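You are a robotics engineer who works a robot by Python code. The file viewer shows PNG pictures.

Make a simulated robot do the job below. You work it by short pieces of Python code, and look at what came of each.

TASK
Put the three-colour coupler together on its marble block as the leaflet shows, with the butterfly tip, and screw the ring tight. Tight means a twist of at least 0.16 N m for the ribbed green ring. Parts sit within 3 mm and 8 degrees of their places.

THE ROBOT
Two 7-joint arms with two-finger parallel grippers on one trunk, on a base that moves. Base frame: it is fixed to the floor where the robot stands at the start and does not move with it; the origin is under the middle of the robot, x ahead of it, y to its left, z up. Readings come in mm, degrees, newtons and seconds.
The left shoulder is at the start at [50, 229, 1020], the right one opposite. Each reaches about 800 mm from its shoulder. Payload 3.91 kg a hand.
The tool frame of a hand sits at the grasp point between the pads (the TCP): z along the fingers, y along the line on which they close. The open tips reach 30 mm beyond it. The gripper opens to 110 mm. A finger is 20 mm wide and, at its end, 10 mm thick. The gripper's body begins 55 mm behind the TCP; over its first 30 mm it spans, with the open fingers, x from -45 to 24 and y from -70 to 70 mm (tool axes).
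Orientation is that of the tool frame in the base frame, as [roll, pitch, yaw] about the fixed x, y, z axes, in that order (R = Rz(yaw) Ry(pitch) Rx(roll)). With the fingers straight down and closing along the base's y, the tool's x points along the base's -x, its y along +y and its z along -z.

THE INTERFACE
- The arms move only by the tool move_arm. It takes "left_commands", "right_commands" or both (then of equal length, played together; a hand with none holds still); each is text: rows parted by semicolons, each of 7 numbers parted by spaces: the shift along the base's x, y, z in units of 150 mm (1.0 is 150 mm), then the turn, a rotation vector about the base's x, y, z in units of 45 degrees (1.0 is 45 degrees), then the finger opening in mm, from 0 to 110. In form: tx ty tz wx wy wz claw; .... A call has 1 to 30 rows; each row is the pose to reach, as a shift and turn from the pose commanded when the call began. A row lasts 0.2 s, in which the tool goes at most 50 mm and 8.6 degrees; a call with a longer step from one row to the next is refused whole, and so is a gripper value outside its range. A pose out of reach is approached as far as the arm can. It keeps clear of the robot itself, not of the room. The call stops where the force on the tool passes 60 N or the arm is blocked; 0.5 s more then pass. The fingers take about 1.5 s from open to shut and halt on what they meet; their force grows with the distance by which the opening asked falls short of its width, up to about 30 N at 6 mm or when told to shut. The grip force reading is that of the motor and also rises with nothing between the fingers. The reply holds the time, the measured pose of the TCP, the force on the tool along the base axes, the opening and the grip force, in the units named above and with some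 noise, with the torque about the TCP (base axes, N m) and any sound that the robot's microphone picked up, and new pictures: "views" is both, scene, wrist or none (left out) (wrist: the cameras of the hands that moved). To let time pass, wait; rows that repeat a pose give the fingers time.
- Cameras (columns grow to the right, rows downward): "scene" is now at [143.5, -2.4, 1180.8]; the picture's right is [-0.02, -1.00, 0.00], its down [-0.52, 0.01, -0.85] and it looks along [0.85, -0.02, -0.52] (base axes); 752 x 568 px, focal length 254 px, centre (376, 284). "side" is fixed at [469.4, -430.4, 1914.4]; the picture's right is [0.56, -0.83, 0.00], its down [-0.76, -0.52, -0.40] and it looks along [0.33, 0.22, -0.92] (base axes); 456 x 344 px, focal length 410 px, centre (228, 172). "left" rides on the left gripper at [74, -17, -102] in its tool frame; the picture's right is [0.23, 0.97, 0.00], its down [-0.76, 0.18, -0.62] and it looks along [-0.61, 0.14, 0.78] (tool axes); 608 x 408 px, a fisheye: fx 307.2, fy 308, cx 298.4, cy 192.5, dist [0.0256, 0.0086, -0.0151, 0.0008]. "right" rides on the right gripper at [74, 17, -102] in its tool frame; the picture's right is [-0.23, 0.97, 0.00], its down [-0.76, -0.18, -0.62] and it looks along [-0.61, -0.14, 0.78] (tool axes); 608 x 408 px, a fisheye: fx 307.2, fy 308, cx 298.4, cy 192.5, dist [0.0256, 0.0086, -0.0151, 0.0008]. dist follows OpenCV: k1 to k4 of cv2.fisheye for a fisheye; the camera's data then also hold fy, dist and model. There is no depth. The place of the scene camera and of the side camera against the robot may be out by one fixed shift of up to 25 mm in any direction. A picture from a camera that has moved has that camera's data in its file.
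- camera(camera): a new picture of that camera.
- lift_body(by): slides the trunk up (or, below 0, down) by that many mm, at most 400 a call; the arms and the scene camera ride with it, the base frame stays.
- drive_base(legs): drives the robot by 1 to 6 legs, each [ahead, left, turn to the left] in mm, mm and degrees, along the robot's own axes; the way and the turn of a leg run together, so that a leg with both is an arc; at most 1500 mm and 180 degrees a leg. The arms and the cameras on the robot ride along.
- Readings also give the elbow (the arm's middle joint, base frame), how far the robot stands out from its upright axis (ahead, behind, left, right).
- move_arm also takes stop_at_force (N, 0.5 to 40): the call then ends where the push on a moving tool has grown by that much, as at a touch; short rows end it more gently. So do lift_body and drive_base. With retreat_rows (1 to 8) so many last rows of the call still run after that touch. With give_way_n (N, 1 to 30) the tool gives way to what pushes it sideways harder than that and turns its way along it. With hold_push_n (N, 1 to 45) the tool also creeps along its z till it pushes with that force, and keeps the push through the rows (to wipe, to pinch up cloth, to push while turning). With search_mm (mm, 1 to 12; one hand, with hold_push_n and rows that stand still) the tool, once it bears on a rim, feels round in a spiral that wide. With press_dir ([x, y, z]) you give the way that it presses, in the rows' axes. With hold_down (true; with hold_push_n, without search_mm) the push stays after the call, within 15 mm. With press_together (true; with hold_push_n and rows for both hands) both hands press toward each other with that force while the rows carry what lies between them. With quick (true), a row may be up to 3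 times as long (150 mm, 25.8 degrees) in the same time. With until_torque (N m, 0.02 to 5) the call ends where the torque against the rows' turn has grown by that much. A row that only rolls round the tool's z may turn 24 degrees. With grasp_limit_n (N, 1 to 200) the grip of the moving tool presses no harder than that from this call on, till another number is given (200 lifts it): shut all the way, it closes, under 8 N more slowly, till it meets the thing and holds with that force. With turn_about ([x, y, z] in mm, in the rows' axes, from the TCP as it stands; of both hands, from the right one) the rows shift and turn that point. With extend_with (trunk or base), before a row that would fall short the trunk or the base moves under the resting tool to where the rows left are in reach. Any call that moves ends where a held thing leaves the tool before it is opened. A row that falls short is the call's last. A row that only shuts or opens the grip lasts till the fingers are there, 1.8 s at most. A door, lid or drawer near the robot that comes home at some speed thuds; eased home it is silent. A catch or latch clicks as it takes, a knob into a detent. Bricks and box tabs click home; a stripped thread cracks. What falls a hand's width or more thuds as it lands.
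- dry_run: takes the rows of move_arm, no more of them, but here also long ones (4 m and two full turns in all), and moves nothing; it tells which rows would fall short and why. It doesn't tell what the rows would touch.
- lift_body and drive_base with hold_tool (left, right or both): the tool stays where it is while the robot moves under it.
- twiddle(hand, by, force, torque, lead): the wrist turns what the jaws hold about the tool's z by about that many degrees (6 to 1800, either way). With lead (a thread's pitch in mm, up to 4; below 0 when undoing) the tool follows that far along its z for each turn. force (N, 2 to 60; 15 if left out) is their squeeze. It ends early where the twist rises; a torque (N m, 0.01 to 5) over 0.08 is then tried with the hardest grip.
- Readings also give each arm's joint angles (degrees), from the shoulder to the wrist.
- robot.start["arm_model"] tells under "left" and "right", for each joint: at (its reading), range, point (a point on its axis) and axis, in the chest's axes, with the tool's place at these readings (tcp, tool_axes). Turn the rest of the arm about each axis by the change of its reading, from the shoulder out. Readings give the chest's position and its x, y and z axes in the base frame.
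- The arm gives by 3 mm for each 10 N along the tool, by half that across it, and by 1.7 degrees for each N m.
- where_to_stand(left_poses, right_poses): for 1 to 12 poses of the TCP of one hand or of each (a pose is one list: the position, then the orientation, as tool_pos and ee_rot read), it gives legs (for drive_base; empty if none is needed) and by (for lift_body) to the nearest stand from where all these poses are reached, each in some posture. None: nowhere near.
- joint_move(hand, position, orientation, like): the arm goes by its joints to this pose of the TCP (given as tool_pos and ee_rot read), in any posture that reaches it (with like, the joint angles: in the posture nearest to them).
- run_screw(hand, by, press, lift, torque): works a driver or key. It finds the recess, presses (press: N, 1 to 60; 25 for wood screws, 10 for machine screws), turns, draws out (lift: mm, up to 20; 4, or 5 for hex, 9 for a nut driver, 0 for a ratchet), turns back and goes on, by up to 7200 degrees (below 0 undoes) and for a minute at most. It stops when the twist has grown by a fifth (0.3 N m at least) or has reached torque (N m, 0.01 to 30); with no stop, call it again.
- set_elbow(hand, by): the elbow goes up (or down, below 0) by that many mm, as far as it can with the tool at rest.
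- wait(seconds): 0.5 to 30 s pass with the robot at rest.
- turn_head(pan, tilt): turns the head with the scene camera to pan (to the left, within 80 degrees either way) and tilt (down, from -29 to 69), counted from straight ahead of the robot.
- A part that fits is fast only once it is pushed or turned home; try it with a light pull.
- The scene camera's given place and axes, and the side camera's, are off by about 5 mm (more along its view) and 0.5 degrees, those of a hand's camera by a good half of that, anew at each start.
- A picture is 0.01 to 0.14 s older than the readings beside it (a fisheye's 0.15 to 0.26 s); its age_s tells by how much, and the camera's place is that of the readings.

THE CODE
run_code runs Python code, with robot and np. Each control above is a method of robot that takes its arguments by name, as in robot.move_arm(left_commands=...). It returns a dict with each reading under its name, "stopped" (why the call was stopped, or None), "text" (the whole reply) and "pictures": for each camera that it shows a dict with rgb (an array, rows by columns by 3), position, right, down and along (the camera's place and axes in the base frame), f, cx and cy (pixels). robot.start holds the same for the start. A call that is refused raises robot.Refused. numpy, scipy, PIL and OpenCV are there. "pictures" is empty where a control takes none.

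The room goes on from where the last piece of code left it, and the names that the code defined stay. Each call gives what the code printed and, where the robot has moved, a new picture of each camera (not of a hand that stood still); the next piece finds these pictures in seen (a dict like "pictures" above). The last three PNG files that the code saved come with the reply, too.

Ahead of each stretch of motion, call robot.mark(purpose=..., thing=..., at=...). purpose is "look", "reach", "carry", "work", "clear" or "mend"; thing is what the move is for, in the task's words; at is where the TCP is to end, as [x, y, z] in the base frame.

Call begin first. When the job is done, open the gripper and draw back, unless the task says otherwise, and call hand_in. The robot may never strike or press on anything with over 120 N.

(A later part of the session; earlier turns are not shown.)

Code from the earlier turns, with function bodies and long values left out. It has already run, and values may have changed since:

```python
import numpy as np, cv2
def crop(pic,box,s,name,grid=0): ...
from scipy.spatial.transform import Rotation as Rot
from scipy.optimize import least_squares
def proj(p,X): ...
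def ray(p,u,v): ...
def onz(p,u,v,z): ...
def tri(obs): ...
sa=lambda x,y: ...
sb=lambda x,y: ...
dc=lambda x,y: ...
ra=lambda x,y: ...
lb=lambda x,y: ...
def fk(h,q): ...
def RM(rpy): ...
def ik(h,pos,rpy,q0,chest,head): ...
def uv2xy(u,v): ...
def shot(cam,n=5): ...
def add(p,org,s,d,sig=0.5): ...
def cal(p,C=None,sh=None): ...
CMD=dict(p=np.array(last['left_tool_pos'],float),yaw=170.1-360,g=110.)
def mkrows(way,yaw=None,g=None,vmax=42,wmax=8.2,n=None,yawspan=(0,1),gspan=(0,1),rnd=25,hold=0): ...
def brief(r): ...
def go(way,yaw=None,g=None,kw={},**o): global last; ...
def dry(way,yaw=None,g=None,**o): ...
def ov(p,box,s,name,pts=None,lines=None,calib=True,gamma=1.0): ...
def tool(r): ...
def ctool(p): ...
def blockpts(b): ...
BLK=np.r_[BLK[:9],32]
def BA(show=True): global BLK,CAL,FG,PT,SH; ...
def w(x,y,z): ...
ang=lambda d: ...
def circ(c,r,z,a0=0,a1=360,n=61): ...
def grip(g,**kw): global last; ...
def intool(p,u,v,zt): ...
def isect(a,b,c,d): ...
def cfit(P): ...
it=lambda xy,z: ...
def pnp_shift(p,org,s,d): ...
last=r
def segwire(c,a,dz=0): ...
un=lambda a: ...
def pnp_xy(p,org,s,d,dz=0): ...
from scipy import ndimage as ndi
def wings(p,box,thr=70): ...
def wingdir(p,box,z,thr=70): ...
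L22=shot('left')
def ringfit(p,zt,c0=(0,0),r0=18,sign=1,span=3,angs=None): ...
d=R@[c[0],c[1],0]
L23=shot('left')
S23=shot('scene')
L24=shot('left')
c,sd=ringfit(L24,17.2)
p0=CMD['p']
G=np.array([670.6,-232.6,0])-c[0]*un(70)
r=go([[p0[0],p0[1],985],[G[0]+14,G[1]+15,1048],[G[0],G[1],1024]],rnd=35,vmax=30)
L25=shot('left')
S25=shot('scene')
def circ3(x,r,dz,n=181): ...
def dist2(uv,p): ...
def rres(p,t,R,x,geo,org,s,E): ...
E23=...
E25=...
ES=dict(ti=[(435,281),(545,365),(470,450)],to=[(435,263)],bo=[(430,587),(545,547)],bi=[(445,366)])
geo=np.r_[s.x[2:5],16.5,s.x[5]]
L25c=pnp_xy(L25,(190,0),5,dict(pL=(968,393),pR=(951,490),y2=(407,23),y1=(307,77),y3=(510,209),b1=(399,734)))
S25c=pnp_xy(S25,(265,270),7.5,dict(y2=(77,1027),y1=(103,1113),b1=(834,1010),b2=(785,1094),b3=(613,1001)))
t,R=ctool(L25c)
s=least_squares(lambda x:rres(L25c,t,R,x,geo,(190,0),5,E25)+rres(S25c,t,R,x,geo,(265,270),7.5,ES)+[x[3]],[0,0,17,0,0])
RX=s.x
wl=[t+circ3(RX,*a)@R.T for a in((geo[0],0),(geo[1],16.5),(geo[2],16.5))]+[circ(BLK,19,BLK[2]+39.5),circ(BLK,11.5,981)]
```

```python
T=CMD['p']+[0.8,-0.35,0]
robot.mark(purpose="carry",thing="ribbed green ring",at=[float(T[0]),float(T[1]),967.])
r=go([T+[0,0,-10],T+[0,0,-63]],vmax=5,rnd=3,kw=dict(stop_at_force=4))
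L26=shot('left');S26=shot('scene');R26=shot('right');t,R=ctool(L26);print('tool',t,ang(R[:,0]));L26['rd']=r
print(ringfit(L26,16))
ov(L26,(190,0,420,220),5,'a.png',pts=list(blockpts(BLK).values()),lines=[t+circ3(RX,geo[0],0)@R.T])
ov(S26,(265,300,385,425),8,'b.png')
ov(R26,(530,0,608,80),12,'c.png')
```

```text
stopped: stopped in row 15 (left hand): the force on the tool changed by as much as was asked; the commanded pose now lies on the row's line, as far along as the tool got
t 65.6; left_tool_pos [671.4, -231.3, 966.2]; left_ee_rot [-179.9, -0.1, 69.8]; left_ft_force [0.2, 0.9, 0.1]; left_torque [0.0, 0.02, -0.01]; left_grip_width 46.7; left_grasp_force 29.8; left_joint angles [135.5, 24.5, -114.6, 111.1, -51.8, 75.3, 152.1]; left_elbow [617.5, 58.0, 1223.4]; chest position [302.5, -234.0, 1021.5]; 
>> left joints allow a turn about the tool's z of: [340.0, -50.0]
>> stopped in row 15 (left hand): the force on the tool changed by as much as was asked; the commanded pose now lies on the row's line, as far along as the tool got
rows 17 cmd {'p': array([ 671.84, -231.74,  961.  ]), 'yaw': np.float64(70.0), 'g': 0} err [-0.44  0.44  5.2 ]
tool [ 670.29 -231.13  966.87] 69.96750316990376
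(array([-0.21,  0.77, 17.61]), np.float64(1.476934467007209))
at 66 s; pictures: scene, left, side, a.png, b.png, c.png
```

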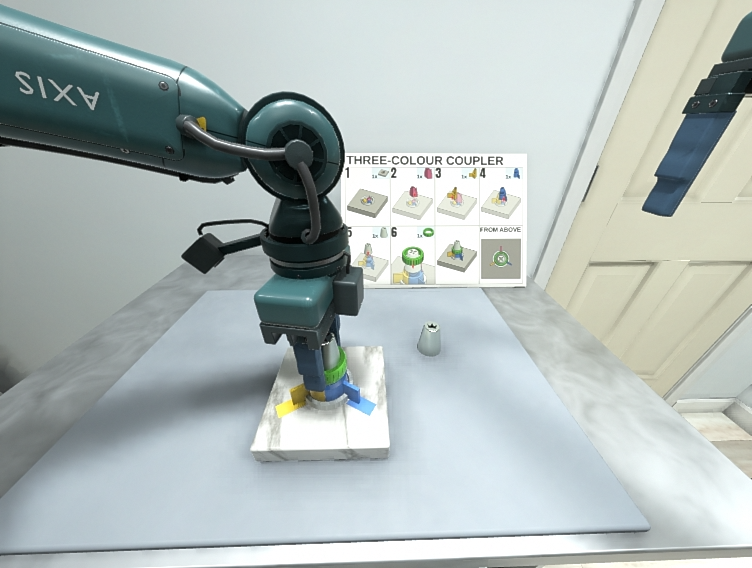

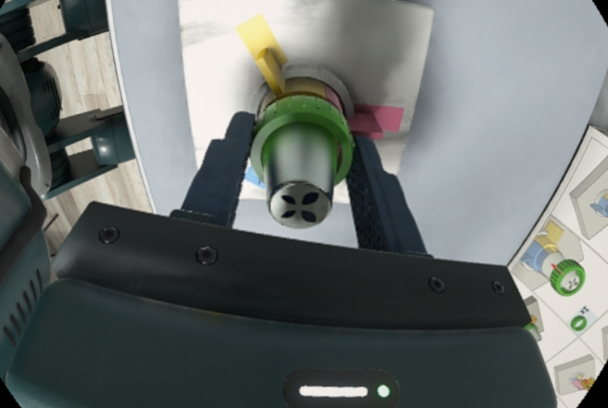

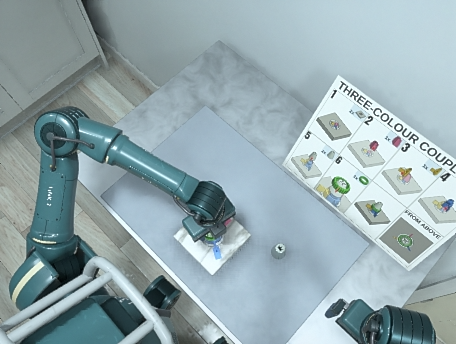

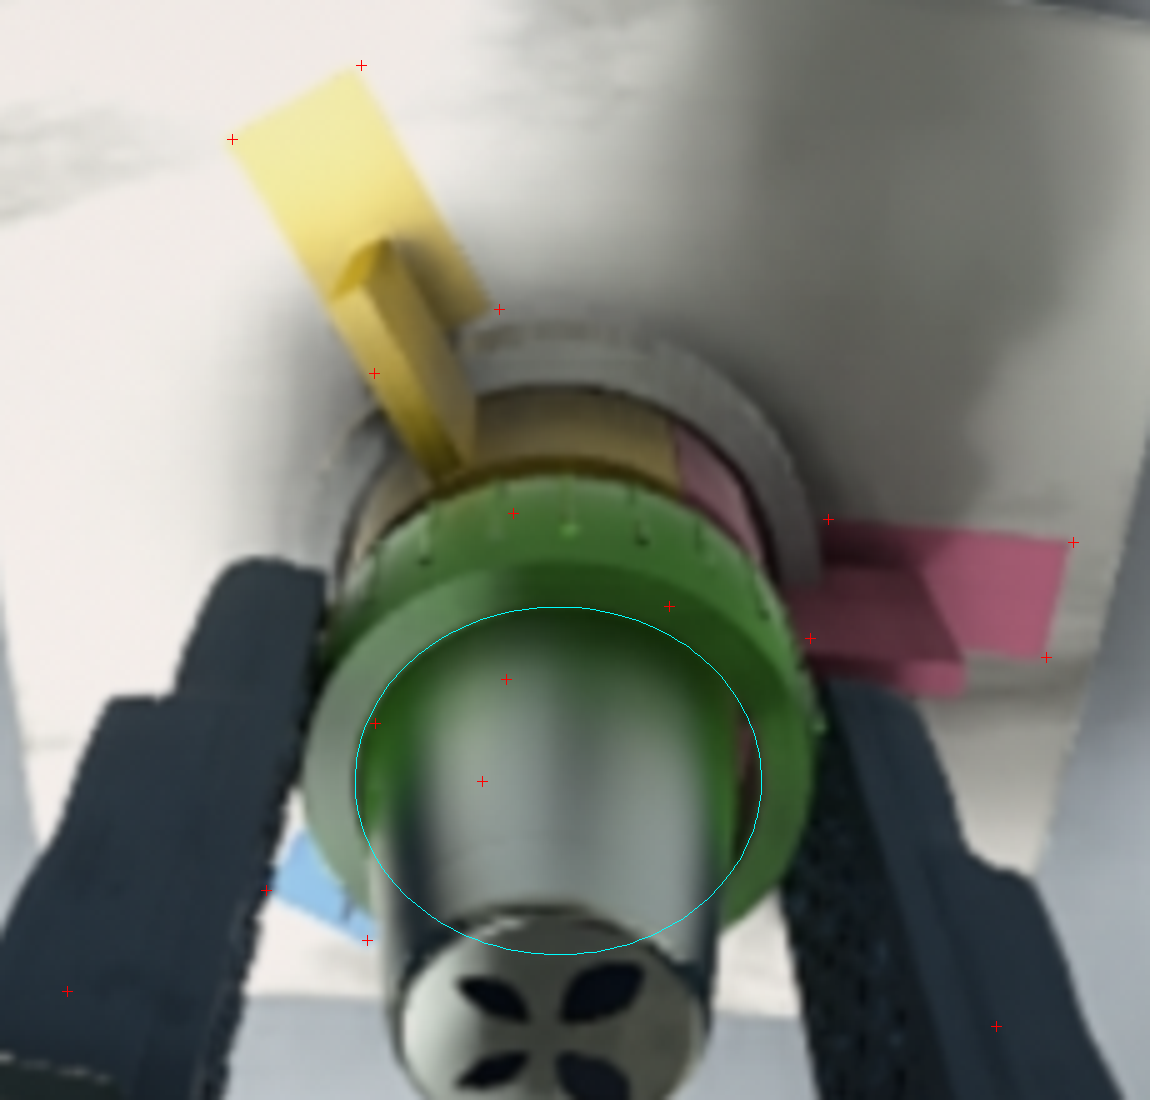

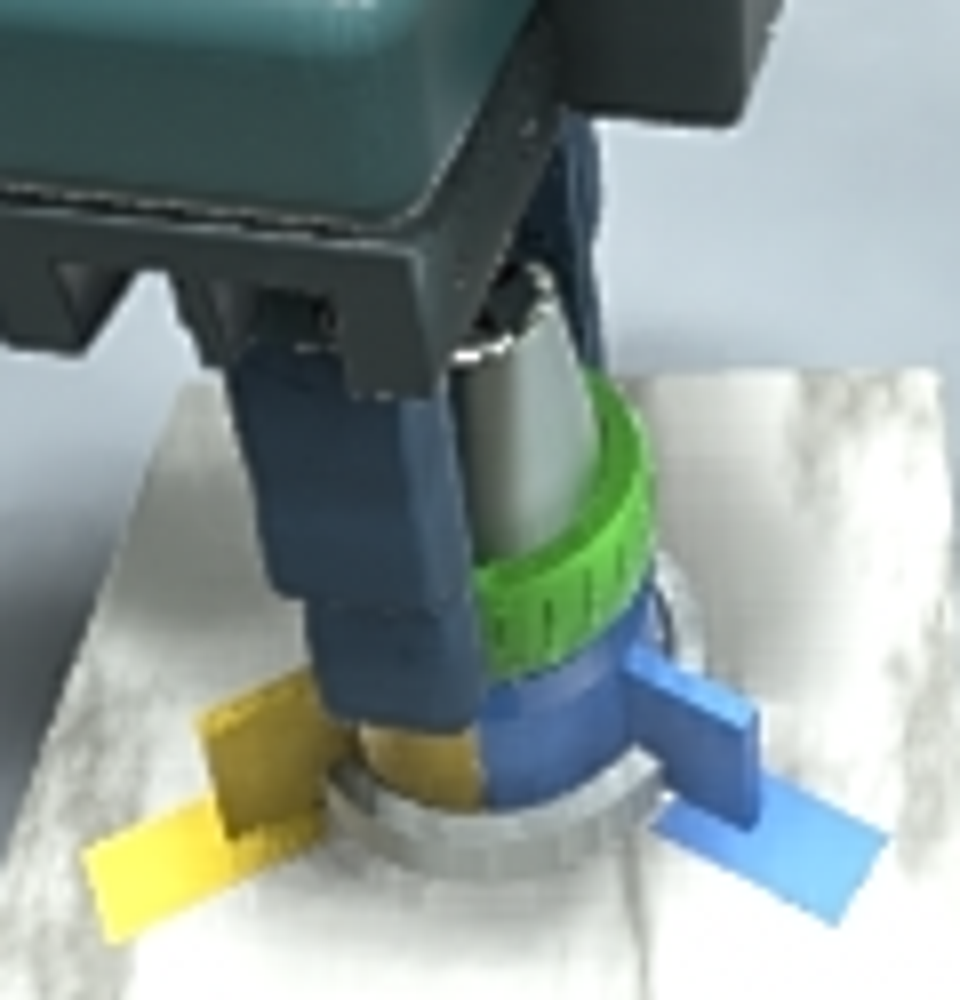

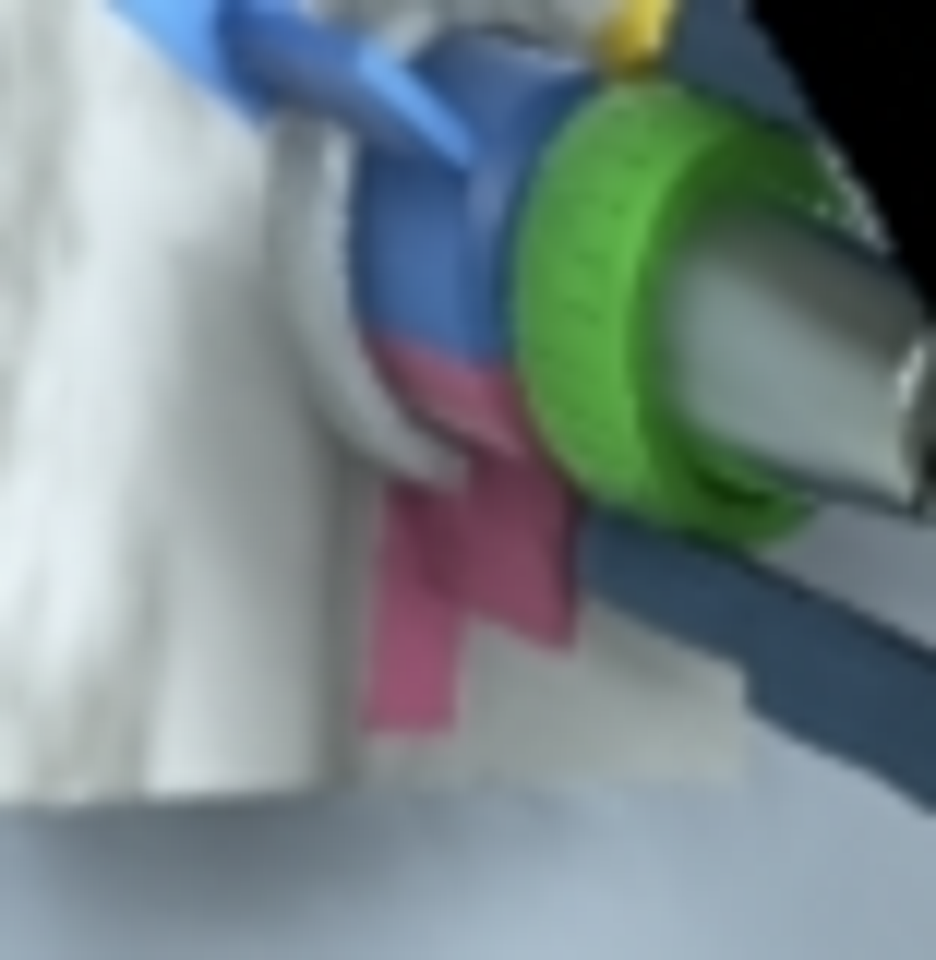

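```python
robot.mark(purpose="work",thing="ribbed green ring",at=[671.2,-232.3,963.])
def turn(deg,step,g=0,**kw):
    global last
    n=int(np.ceil(abs(deg)/step));rows=["0 0 0 0 0 %.5f %.1f"%(deg*(i+1)/n/45,g) for i in range(n)]
    r=robot.move_arm(left_commands=';'.join(rows),**kw);last=r;brief(r);return r
ta=[float(x) for x in -0.6*un(70)]
try: r=turn(-315,15,hold_push_n=4,until_torque=0.12,turn_about=ta)
except robot.Refused as e:
    print('refused',e); r=turn(-315,15,hold_push_n=4,until_torque=0.12)
L27=shot('left');S27=shot('scene');R27=shot('right');t,R=ctool(L27);print('tool',t,ang(R[:,0]));L27['rd']=r
ov(L27,(190,0,420,240),5,'a.png',pts=list(blockpts(BLK).values()),lines=[t+circ3(RX,geo[0],0)@R.T])
ov(S27,(265,300,385,425),8,'b.png')
ov(R27,(530,0,608,80),12,'c.png')
```

```text
stopped: None
t 70.2; left_tool_pos [670.3, -231.3, 963.7]; left_ee_rot [180.0, 0.0, 115.0]; left_ft_force [0.7, 1.7, 2.5]; left_torque [0.09, -0.04, 0.04]; left_grip_width 46.7; left_grasp_force 29.2; left_joint angles [96.4, 26.5, -71.4, 111.5, -76.2, 107.5, -146.9]; left_elbow [689.2, 53.5, 1058.2]; chest position [302.5, -233.9, 1021.5]; 
>> left joints allow a turn about the tool's z of: [20.0, -360.0]
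tool [ 670.9  -231.63  964.32] 115.08450781914662
at 70 s; pictures: scene, left, side, a.png, b.png, c.png
```

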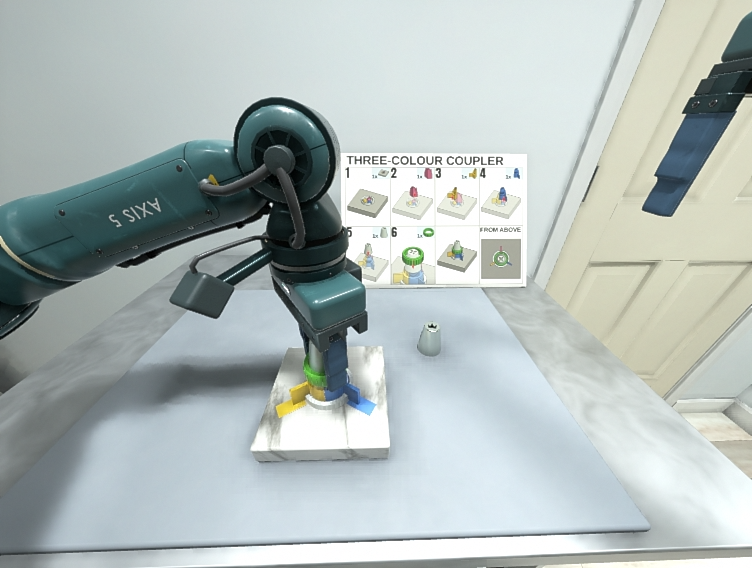

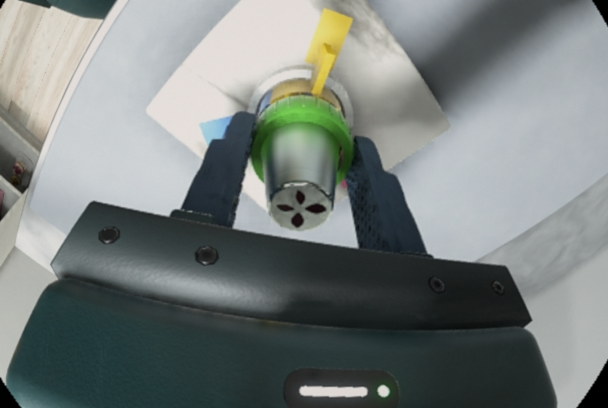

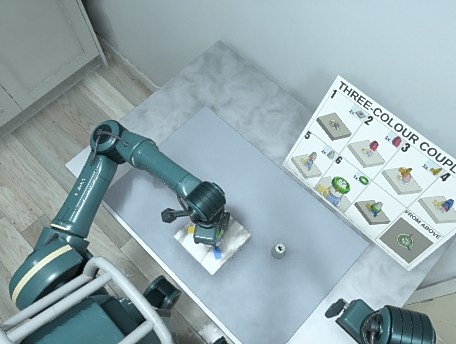

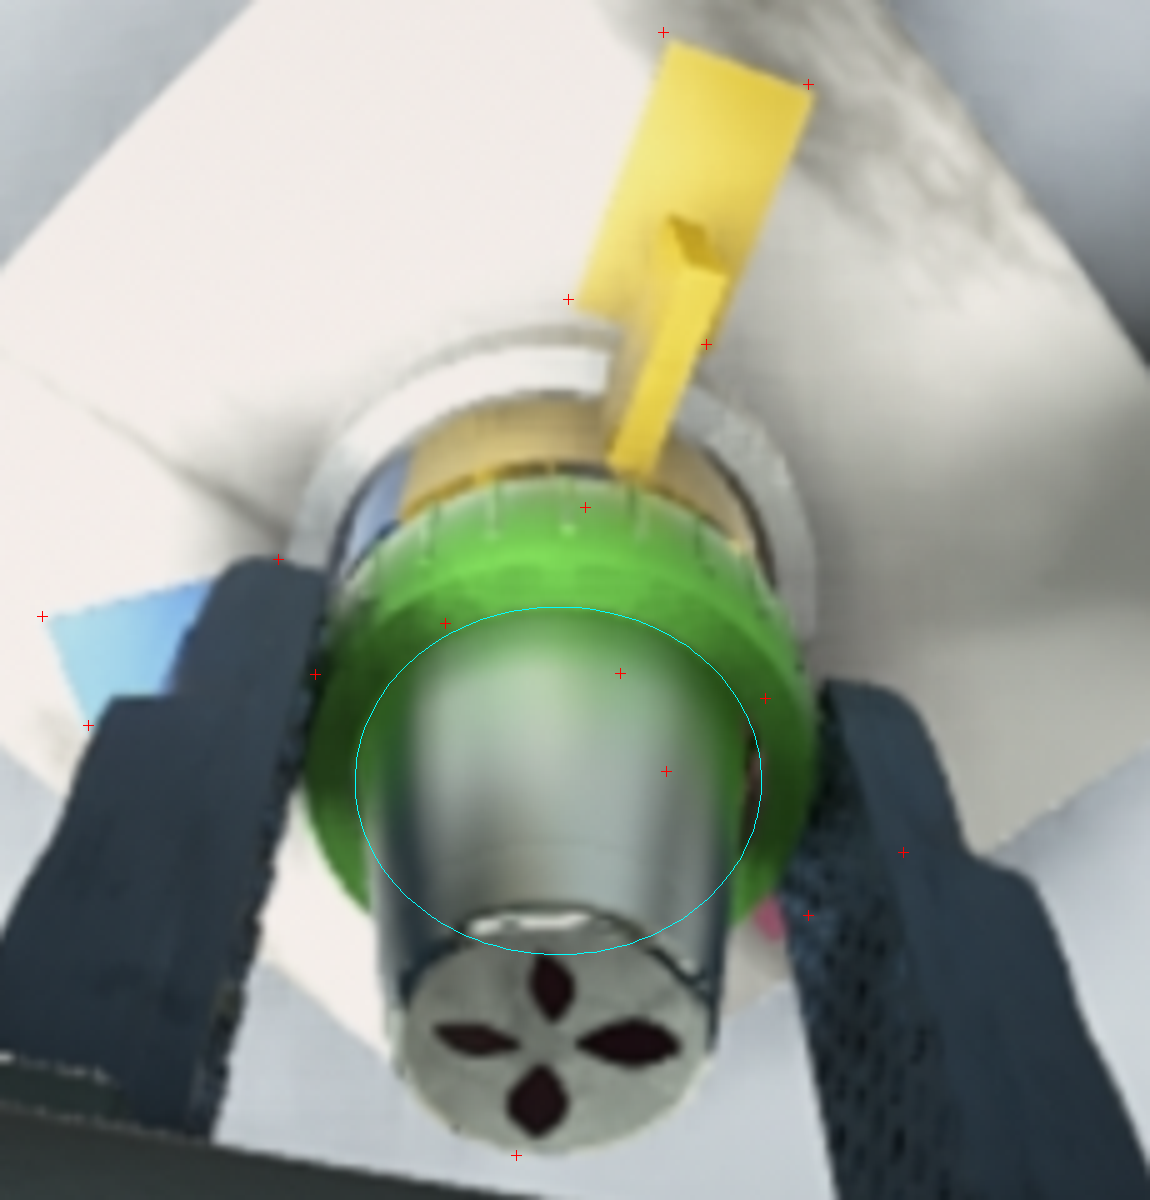

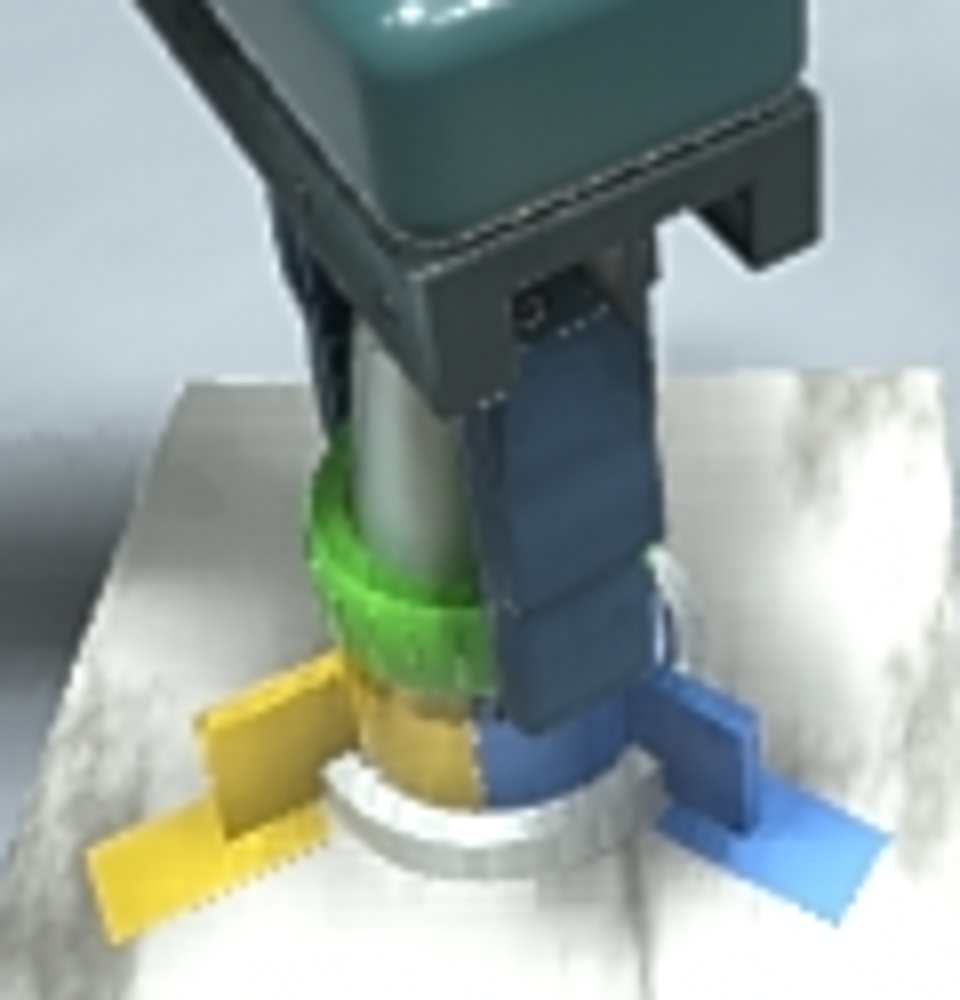

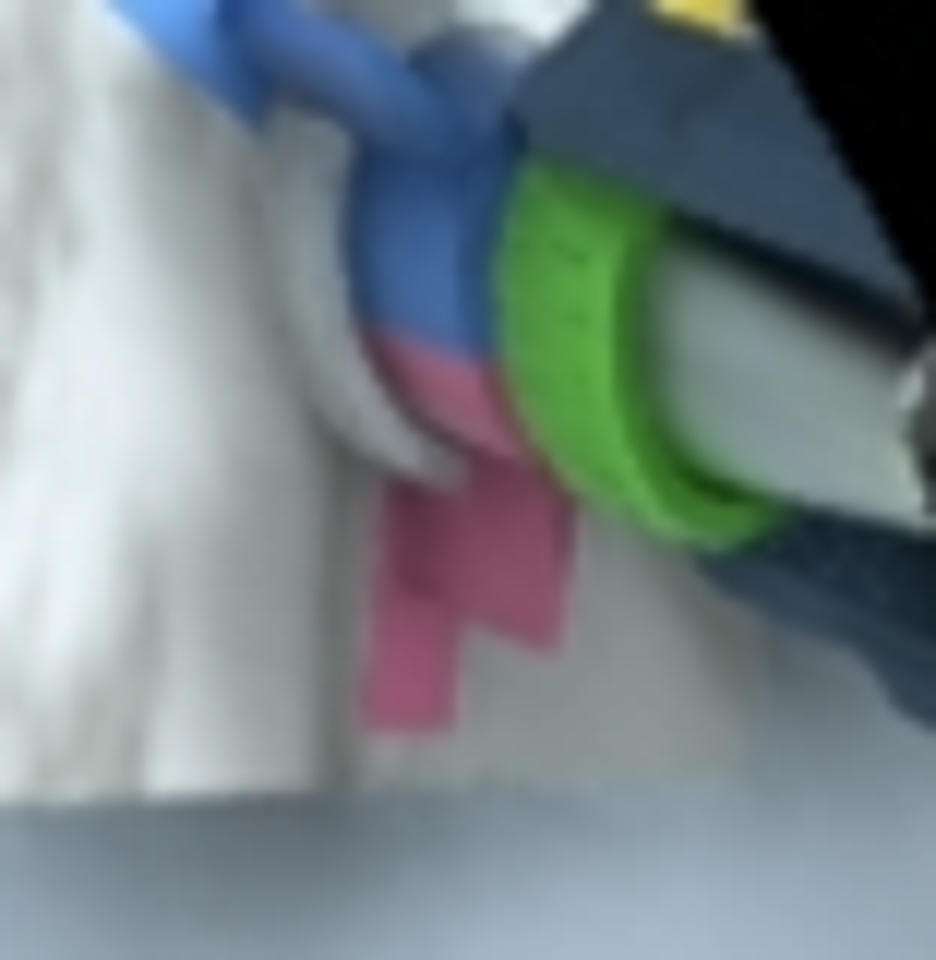

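```python
wingdir(L27,(272,186,331,231),981,60)
robot.mark(purpose="work",thing="ribbed green ring",at=[671.2,-232.0,961.5])
def windback(deg,shift=(0,0,0),g=57,step=22.5):
    global last
    n=int(np.ceil(deg/step));s=np.array(shift)/150
    rows=["0 0 0 0 0 0 %.1f"%g]+["%.5f %.5f %.5f 0 0 %.5f %.1f"%(*(s*(i+1)/n),deg*(i+1)/n/45,g) for i in range(n)]
    r=robot.move_arm(left_commands=';'.join(rows));last=r;brief(r);return r
r=windback(315)
L28=shot('left');S28=shot('scene');R28=shot('right');t,R=ctool(L28);print('tool',t,ang(R[:,0]));L28['rd']=r
ov(L28,(190,0,420,240),5,'a.png',pts=list(blockpts(BLK).values()),lines=[t+circ3(RX,geo[4],.5)@R.T,t+circ3(RX,geo[1],16.5)@R.T])
ov(S28,(265,300,385,425),8,'b.png')
ov(R28,(530,0,608,80),12,'c.png')
```

```text
[[128.2, 316.1, 208.7], [113.8, 297.6, 220.3], [87.0, 300.2, 197.3], [71.1, 285.3, 207.9]]
dir -10.272647838971748 -11.003088792593415 -9.204255171943755 spans 8.979503497420835 7.415569893094928 mean [ 670.74 -233.54  981.  ]
stopped: None
t 74.0; left_tool_pos [671.7, -232.3, 961.7]; left_ee_rot [180.0, 0.3, 70.2]; left_ft_force [-0.8, -0.8, 1.0]; left_torque [-0.02, 0.0, 0.0]; left_grip_width 56.3; left_grasp_force 0.1; left_joint angles [138.5, 22.9, -118.7, 111.7, -49.4, 71.6, 150.5]; left_elbow [608.6, 52.1, 1235.0]; chest position [303.2, -233.5, 1022.3]; 
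>> left joints allow a turn about the tool's z of: [340.0, -50.0]
tool [ 670.16 -232.28  962.69] 70.27894975145956
at 74 s; pictures: scene, left, side, a.png, b.png, c.png
```

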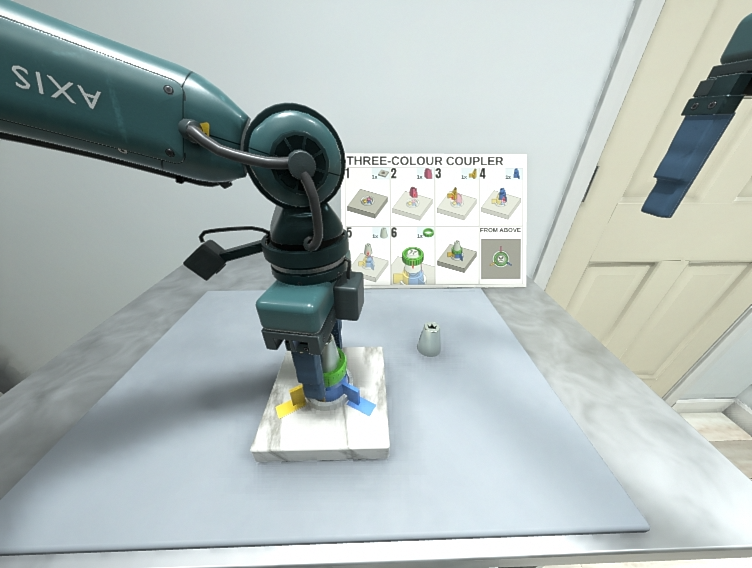

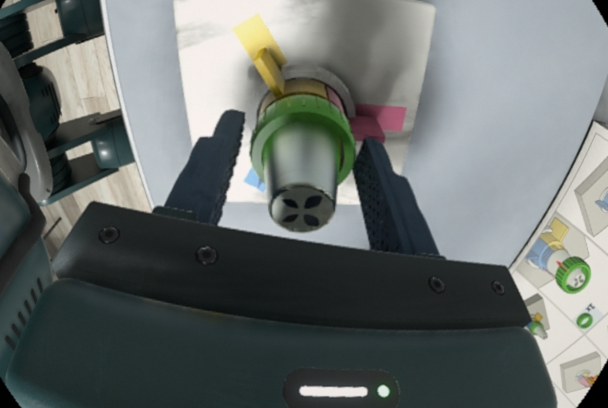

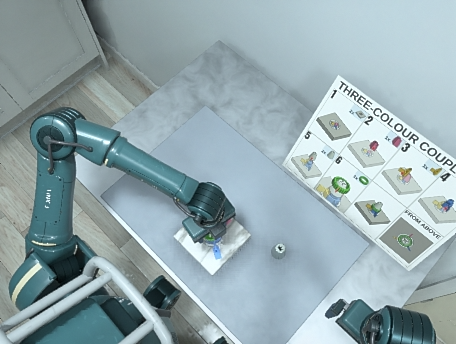

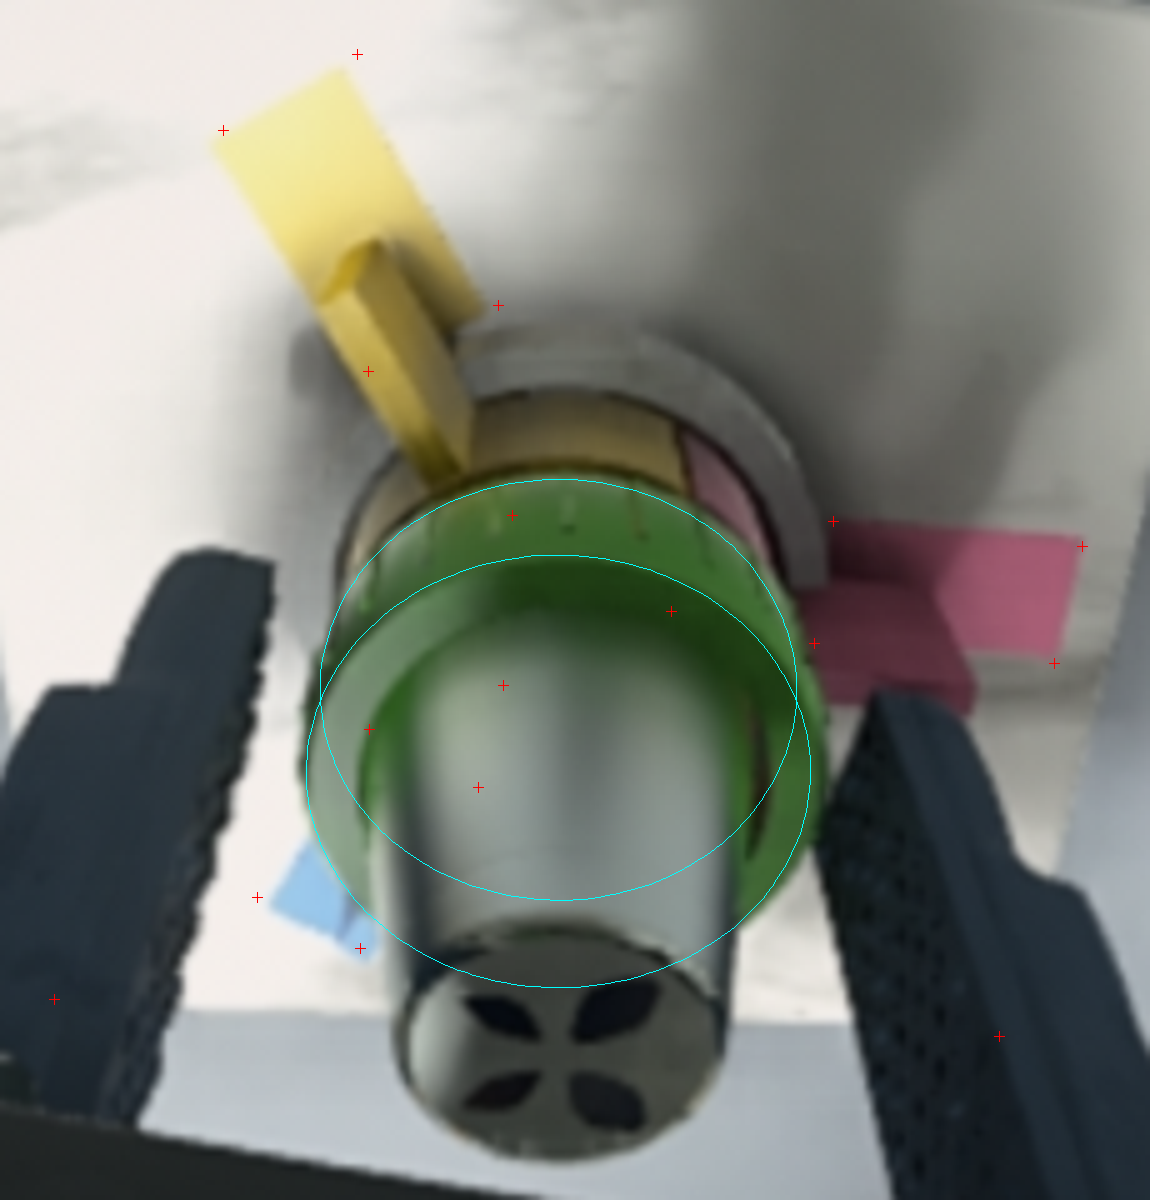

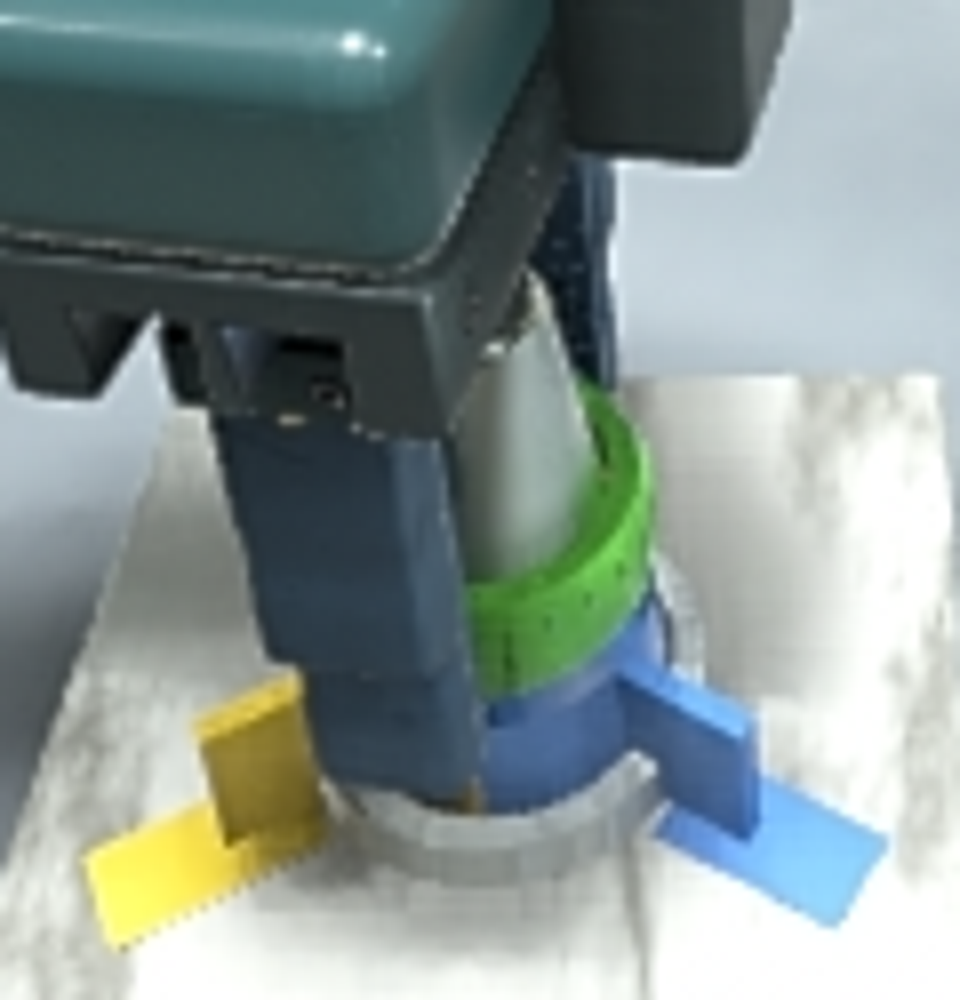

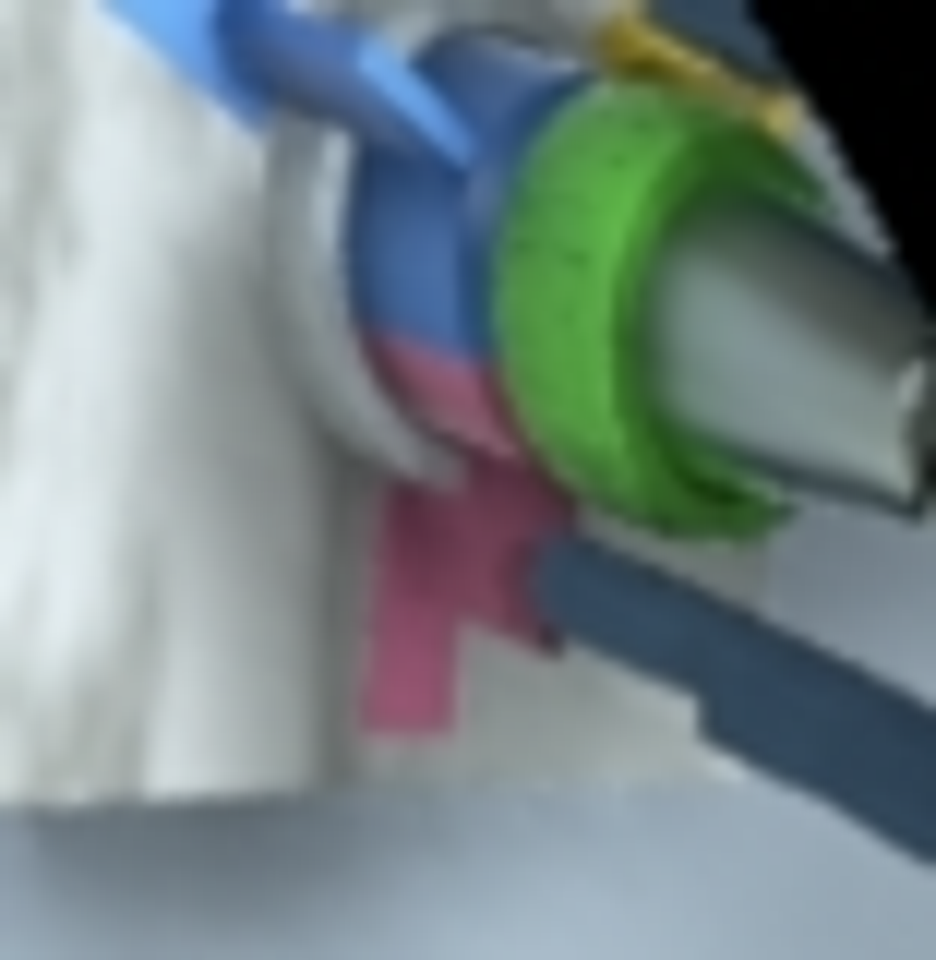

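```python
robot.mark(purpose="work",thing="ribbed green ring",at=[671.2,-232.2,959.5])
r=grip(0)
r=turn(-315,10.5,hold_push_n=3,until_torque=0.12)
L29=shot('left');S29=shot('scene');R29=shot('right');t,R=ctool(L29);print('tool',t,ang(R[:,0]));L29['rd']=r
ov(L29,(190,0,420,240),5,'a.png',pts=list(blockpts(BLK).values()))
ov(S29,(265,300,385,425),8,'b.png')
ov(R29,(530,0,608,80),12,'c.png')
```

```text
stopped: None
t 75.0; left_tool_pos [671.6, -232.5, 962.1]; left_ee_rot [179.9, 0.2, 70.3]; left_ft_force [-0.1, 0.4, -1.0]; left_torque [-0.01, 0.03, 0.01]; left_grip_width 47.3; left_grasp_force 29.9; left_joint angles [138.6, 22.9, -118.7, 111.7, -49.5, 71.6, 150.7]; left_elbow [606.1, 49.2, 1234.6]; chest position [303.0, -233.6, 1022.4]; 
>> left_mean force: [-0.47, -0.04, -0.4]
>> right_mean force: [0.07, -0.04, -0.01]
>> left joints allow a turn about the tool's z of: [340.0, -50.0]
stopped: None
t 81.4; left_tool_pos [670.3, -231.7, 960.9]; left_ee_rot [179.9, 0.1, 115.2]; left_ft_force [-0.3, -0.4, 2.4]; left_torque [-0.01, -0.03, 0.03]; left_grip_width 47.3; left_grasp_force 30.3; left_joint angles [97.8, 27.2, -73.8, 112.0, -75.9, 105.2, -147.1]; left_elbow [690.5, 58.4, 1063.6]; chest position [302.9, -233.6, 1022.4]; 
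>> left joints allow a turn about the tool's z of: [20.0, -360.0]
tool [ 668.96 -231.    960.27] 115.25070029116704
at 81 s; pictures: scene, left, side, a.png, b.png, c.png
```

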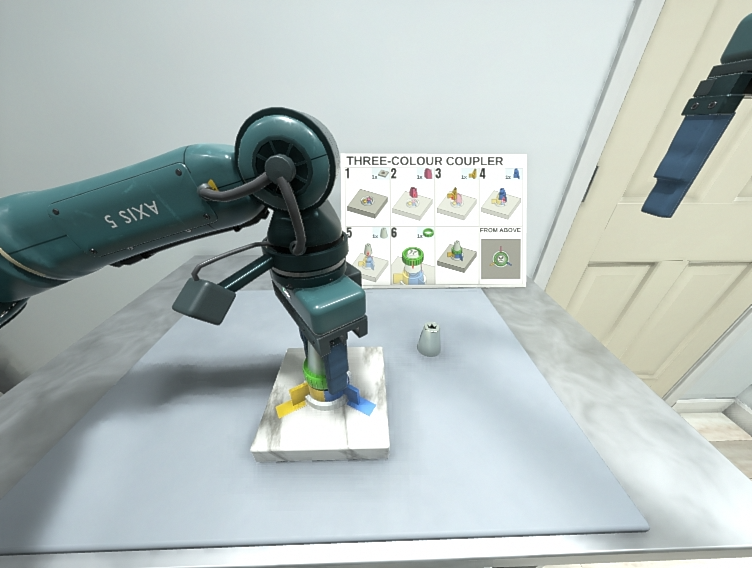

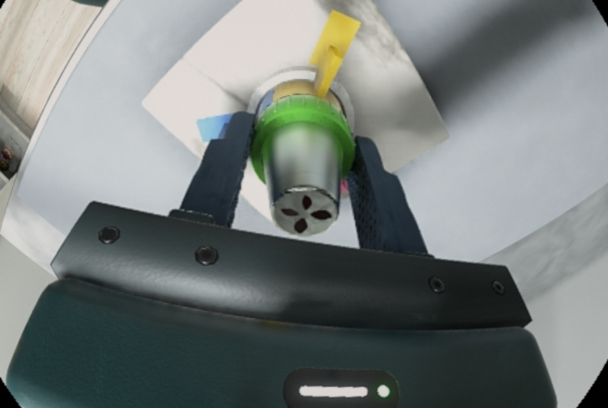

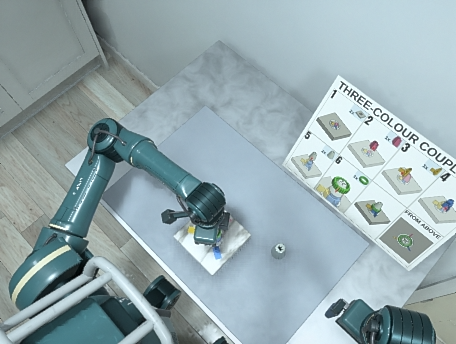

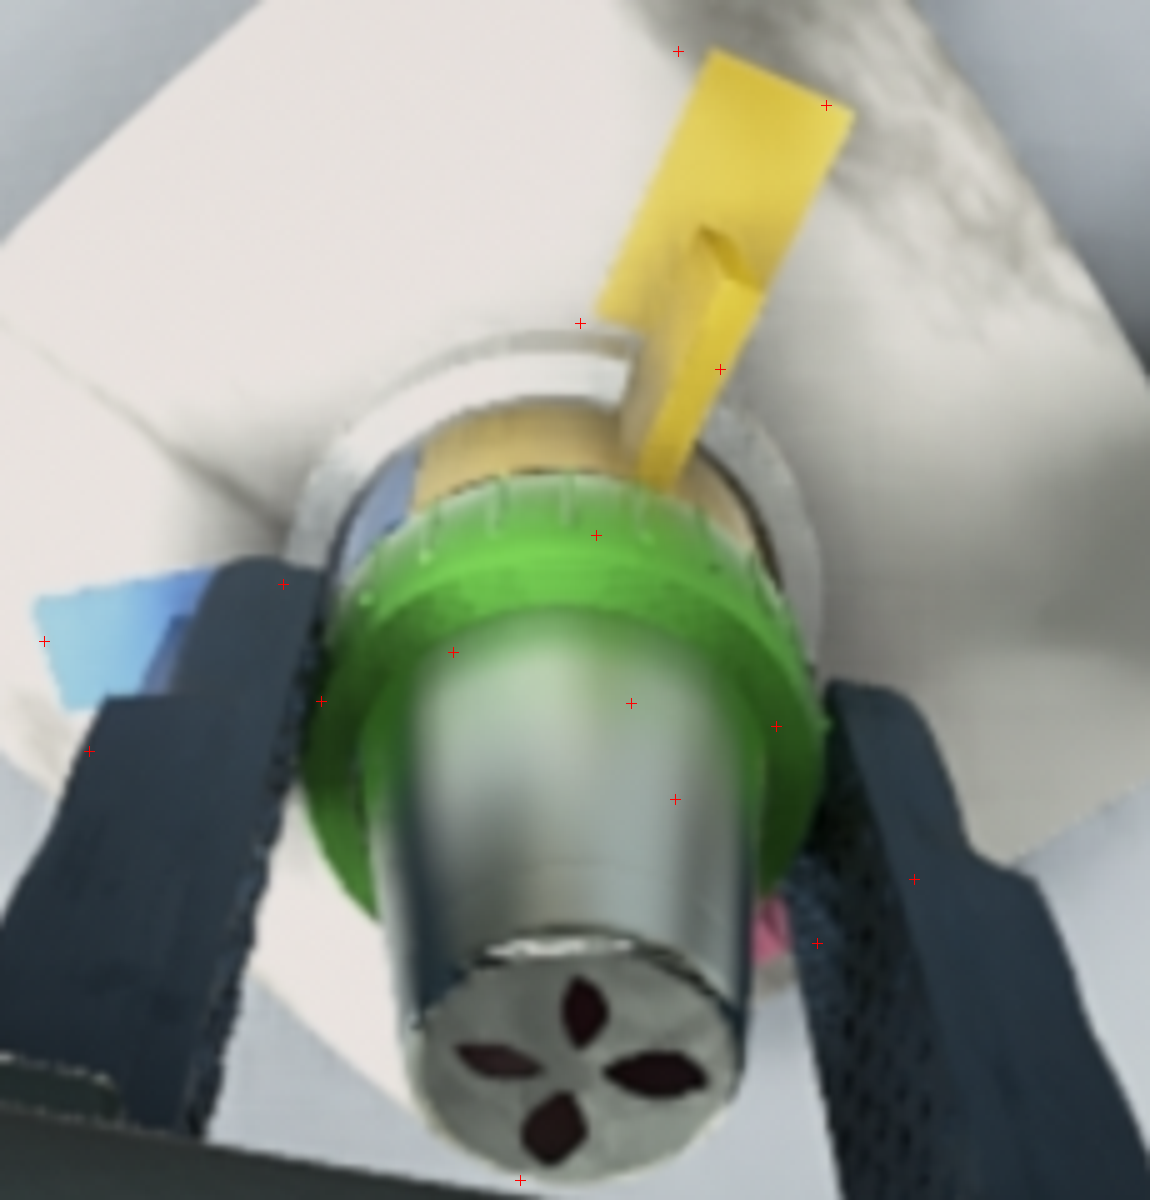

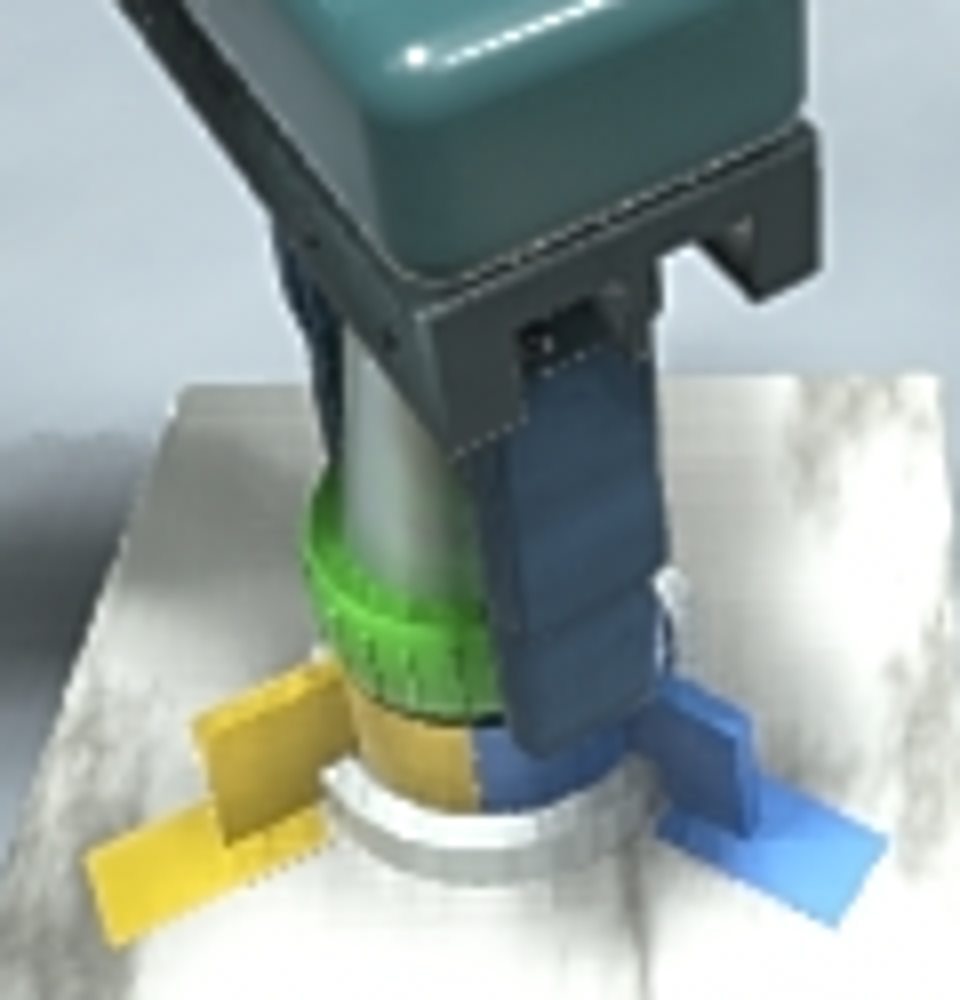

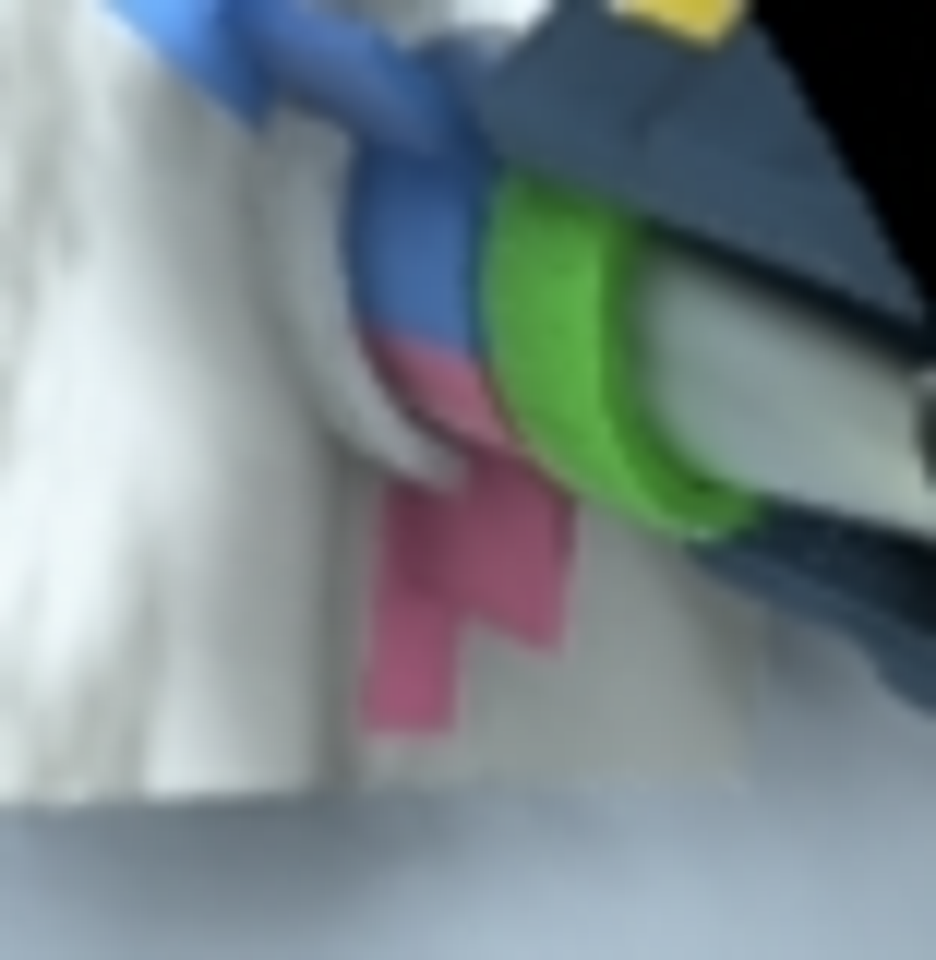

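```python
robot.mark(purpose="work",thing="ribbed green ring",at=[671.2,-232.2,959.])
r=windback(315,shift=(0,0,1.5))
L30=shot('left');S30=shot('scene');R30=shot('right');t,R=ctool(L30);print('tool',t,ang(R[:,0]));L30['rd']=r
ov(L30,(190,0,420,240),5,'a.png',pts=list(blockpts(BLK).values()),lines=[t+circ3(RX,geo[4],.5)@R.T,t+circ3(RX,geo[1],16.5)@R.T])
ov(S30,(265,300,385,425),8,'b.png')
ov(R30,(530,0,608,80),12,'c.png')
```

```text
stopped: None
t 85.1; left_tool_pos [670.4, -232.2, 960.8]; left_ee_rot [179.9, 0.0, 70.2]; left_ft_force [0.6, 0.7, -0.5]; left_torque [-0.03, 0.02, 0.02]; left_grip_width 57.4; left_grasp_force 0.1; left_joint angles [135.9, 24.0, -116.0, 111.8, -51.9, 73.5, 152.6]; left_elbow [613.4, 57.3, 1223.7]; chest position [301.7, -234.8, 1020.9]; 
>> left joints allow a turn about the tool's z of: [340.0, -50.0]
tool [ 670.51 -232.62  960.56] 70.29239742797984
at 85 s; pictures: scene, left, side, a.png, b.png, c.png
```

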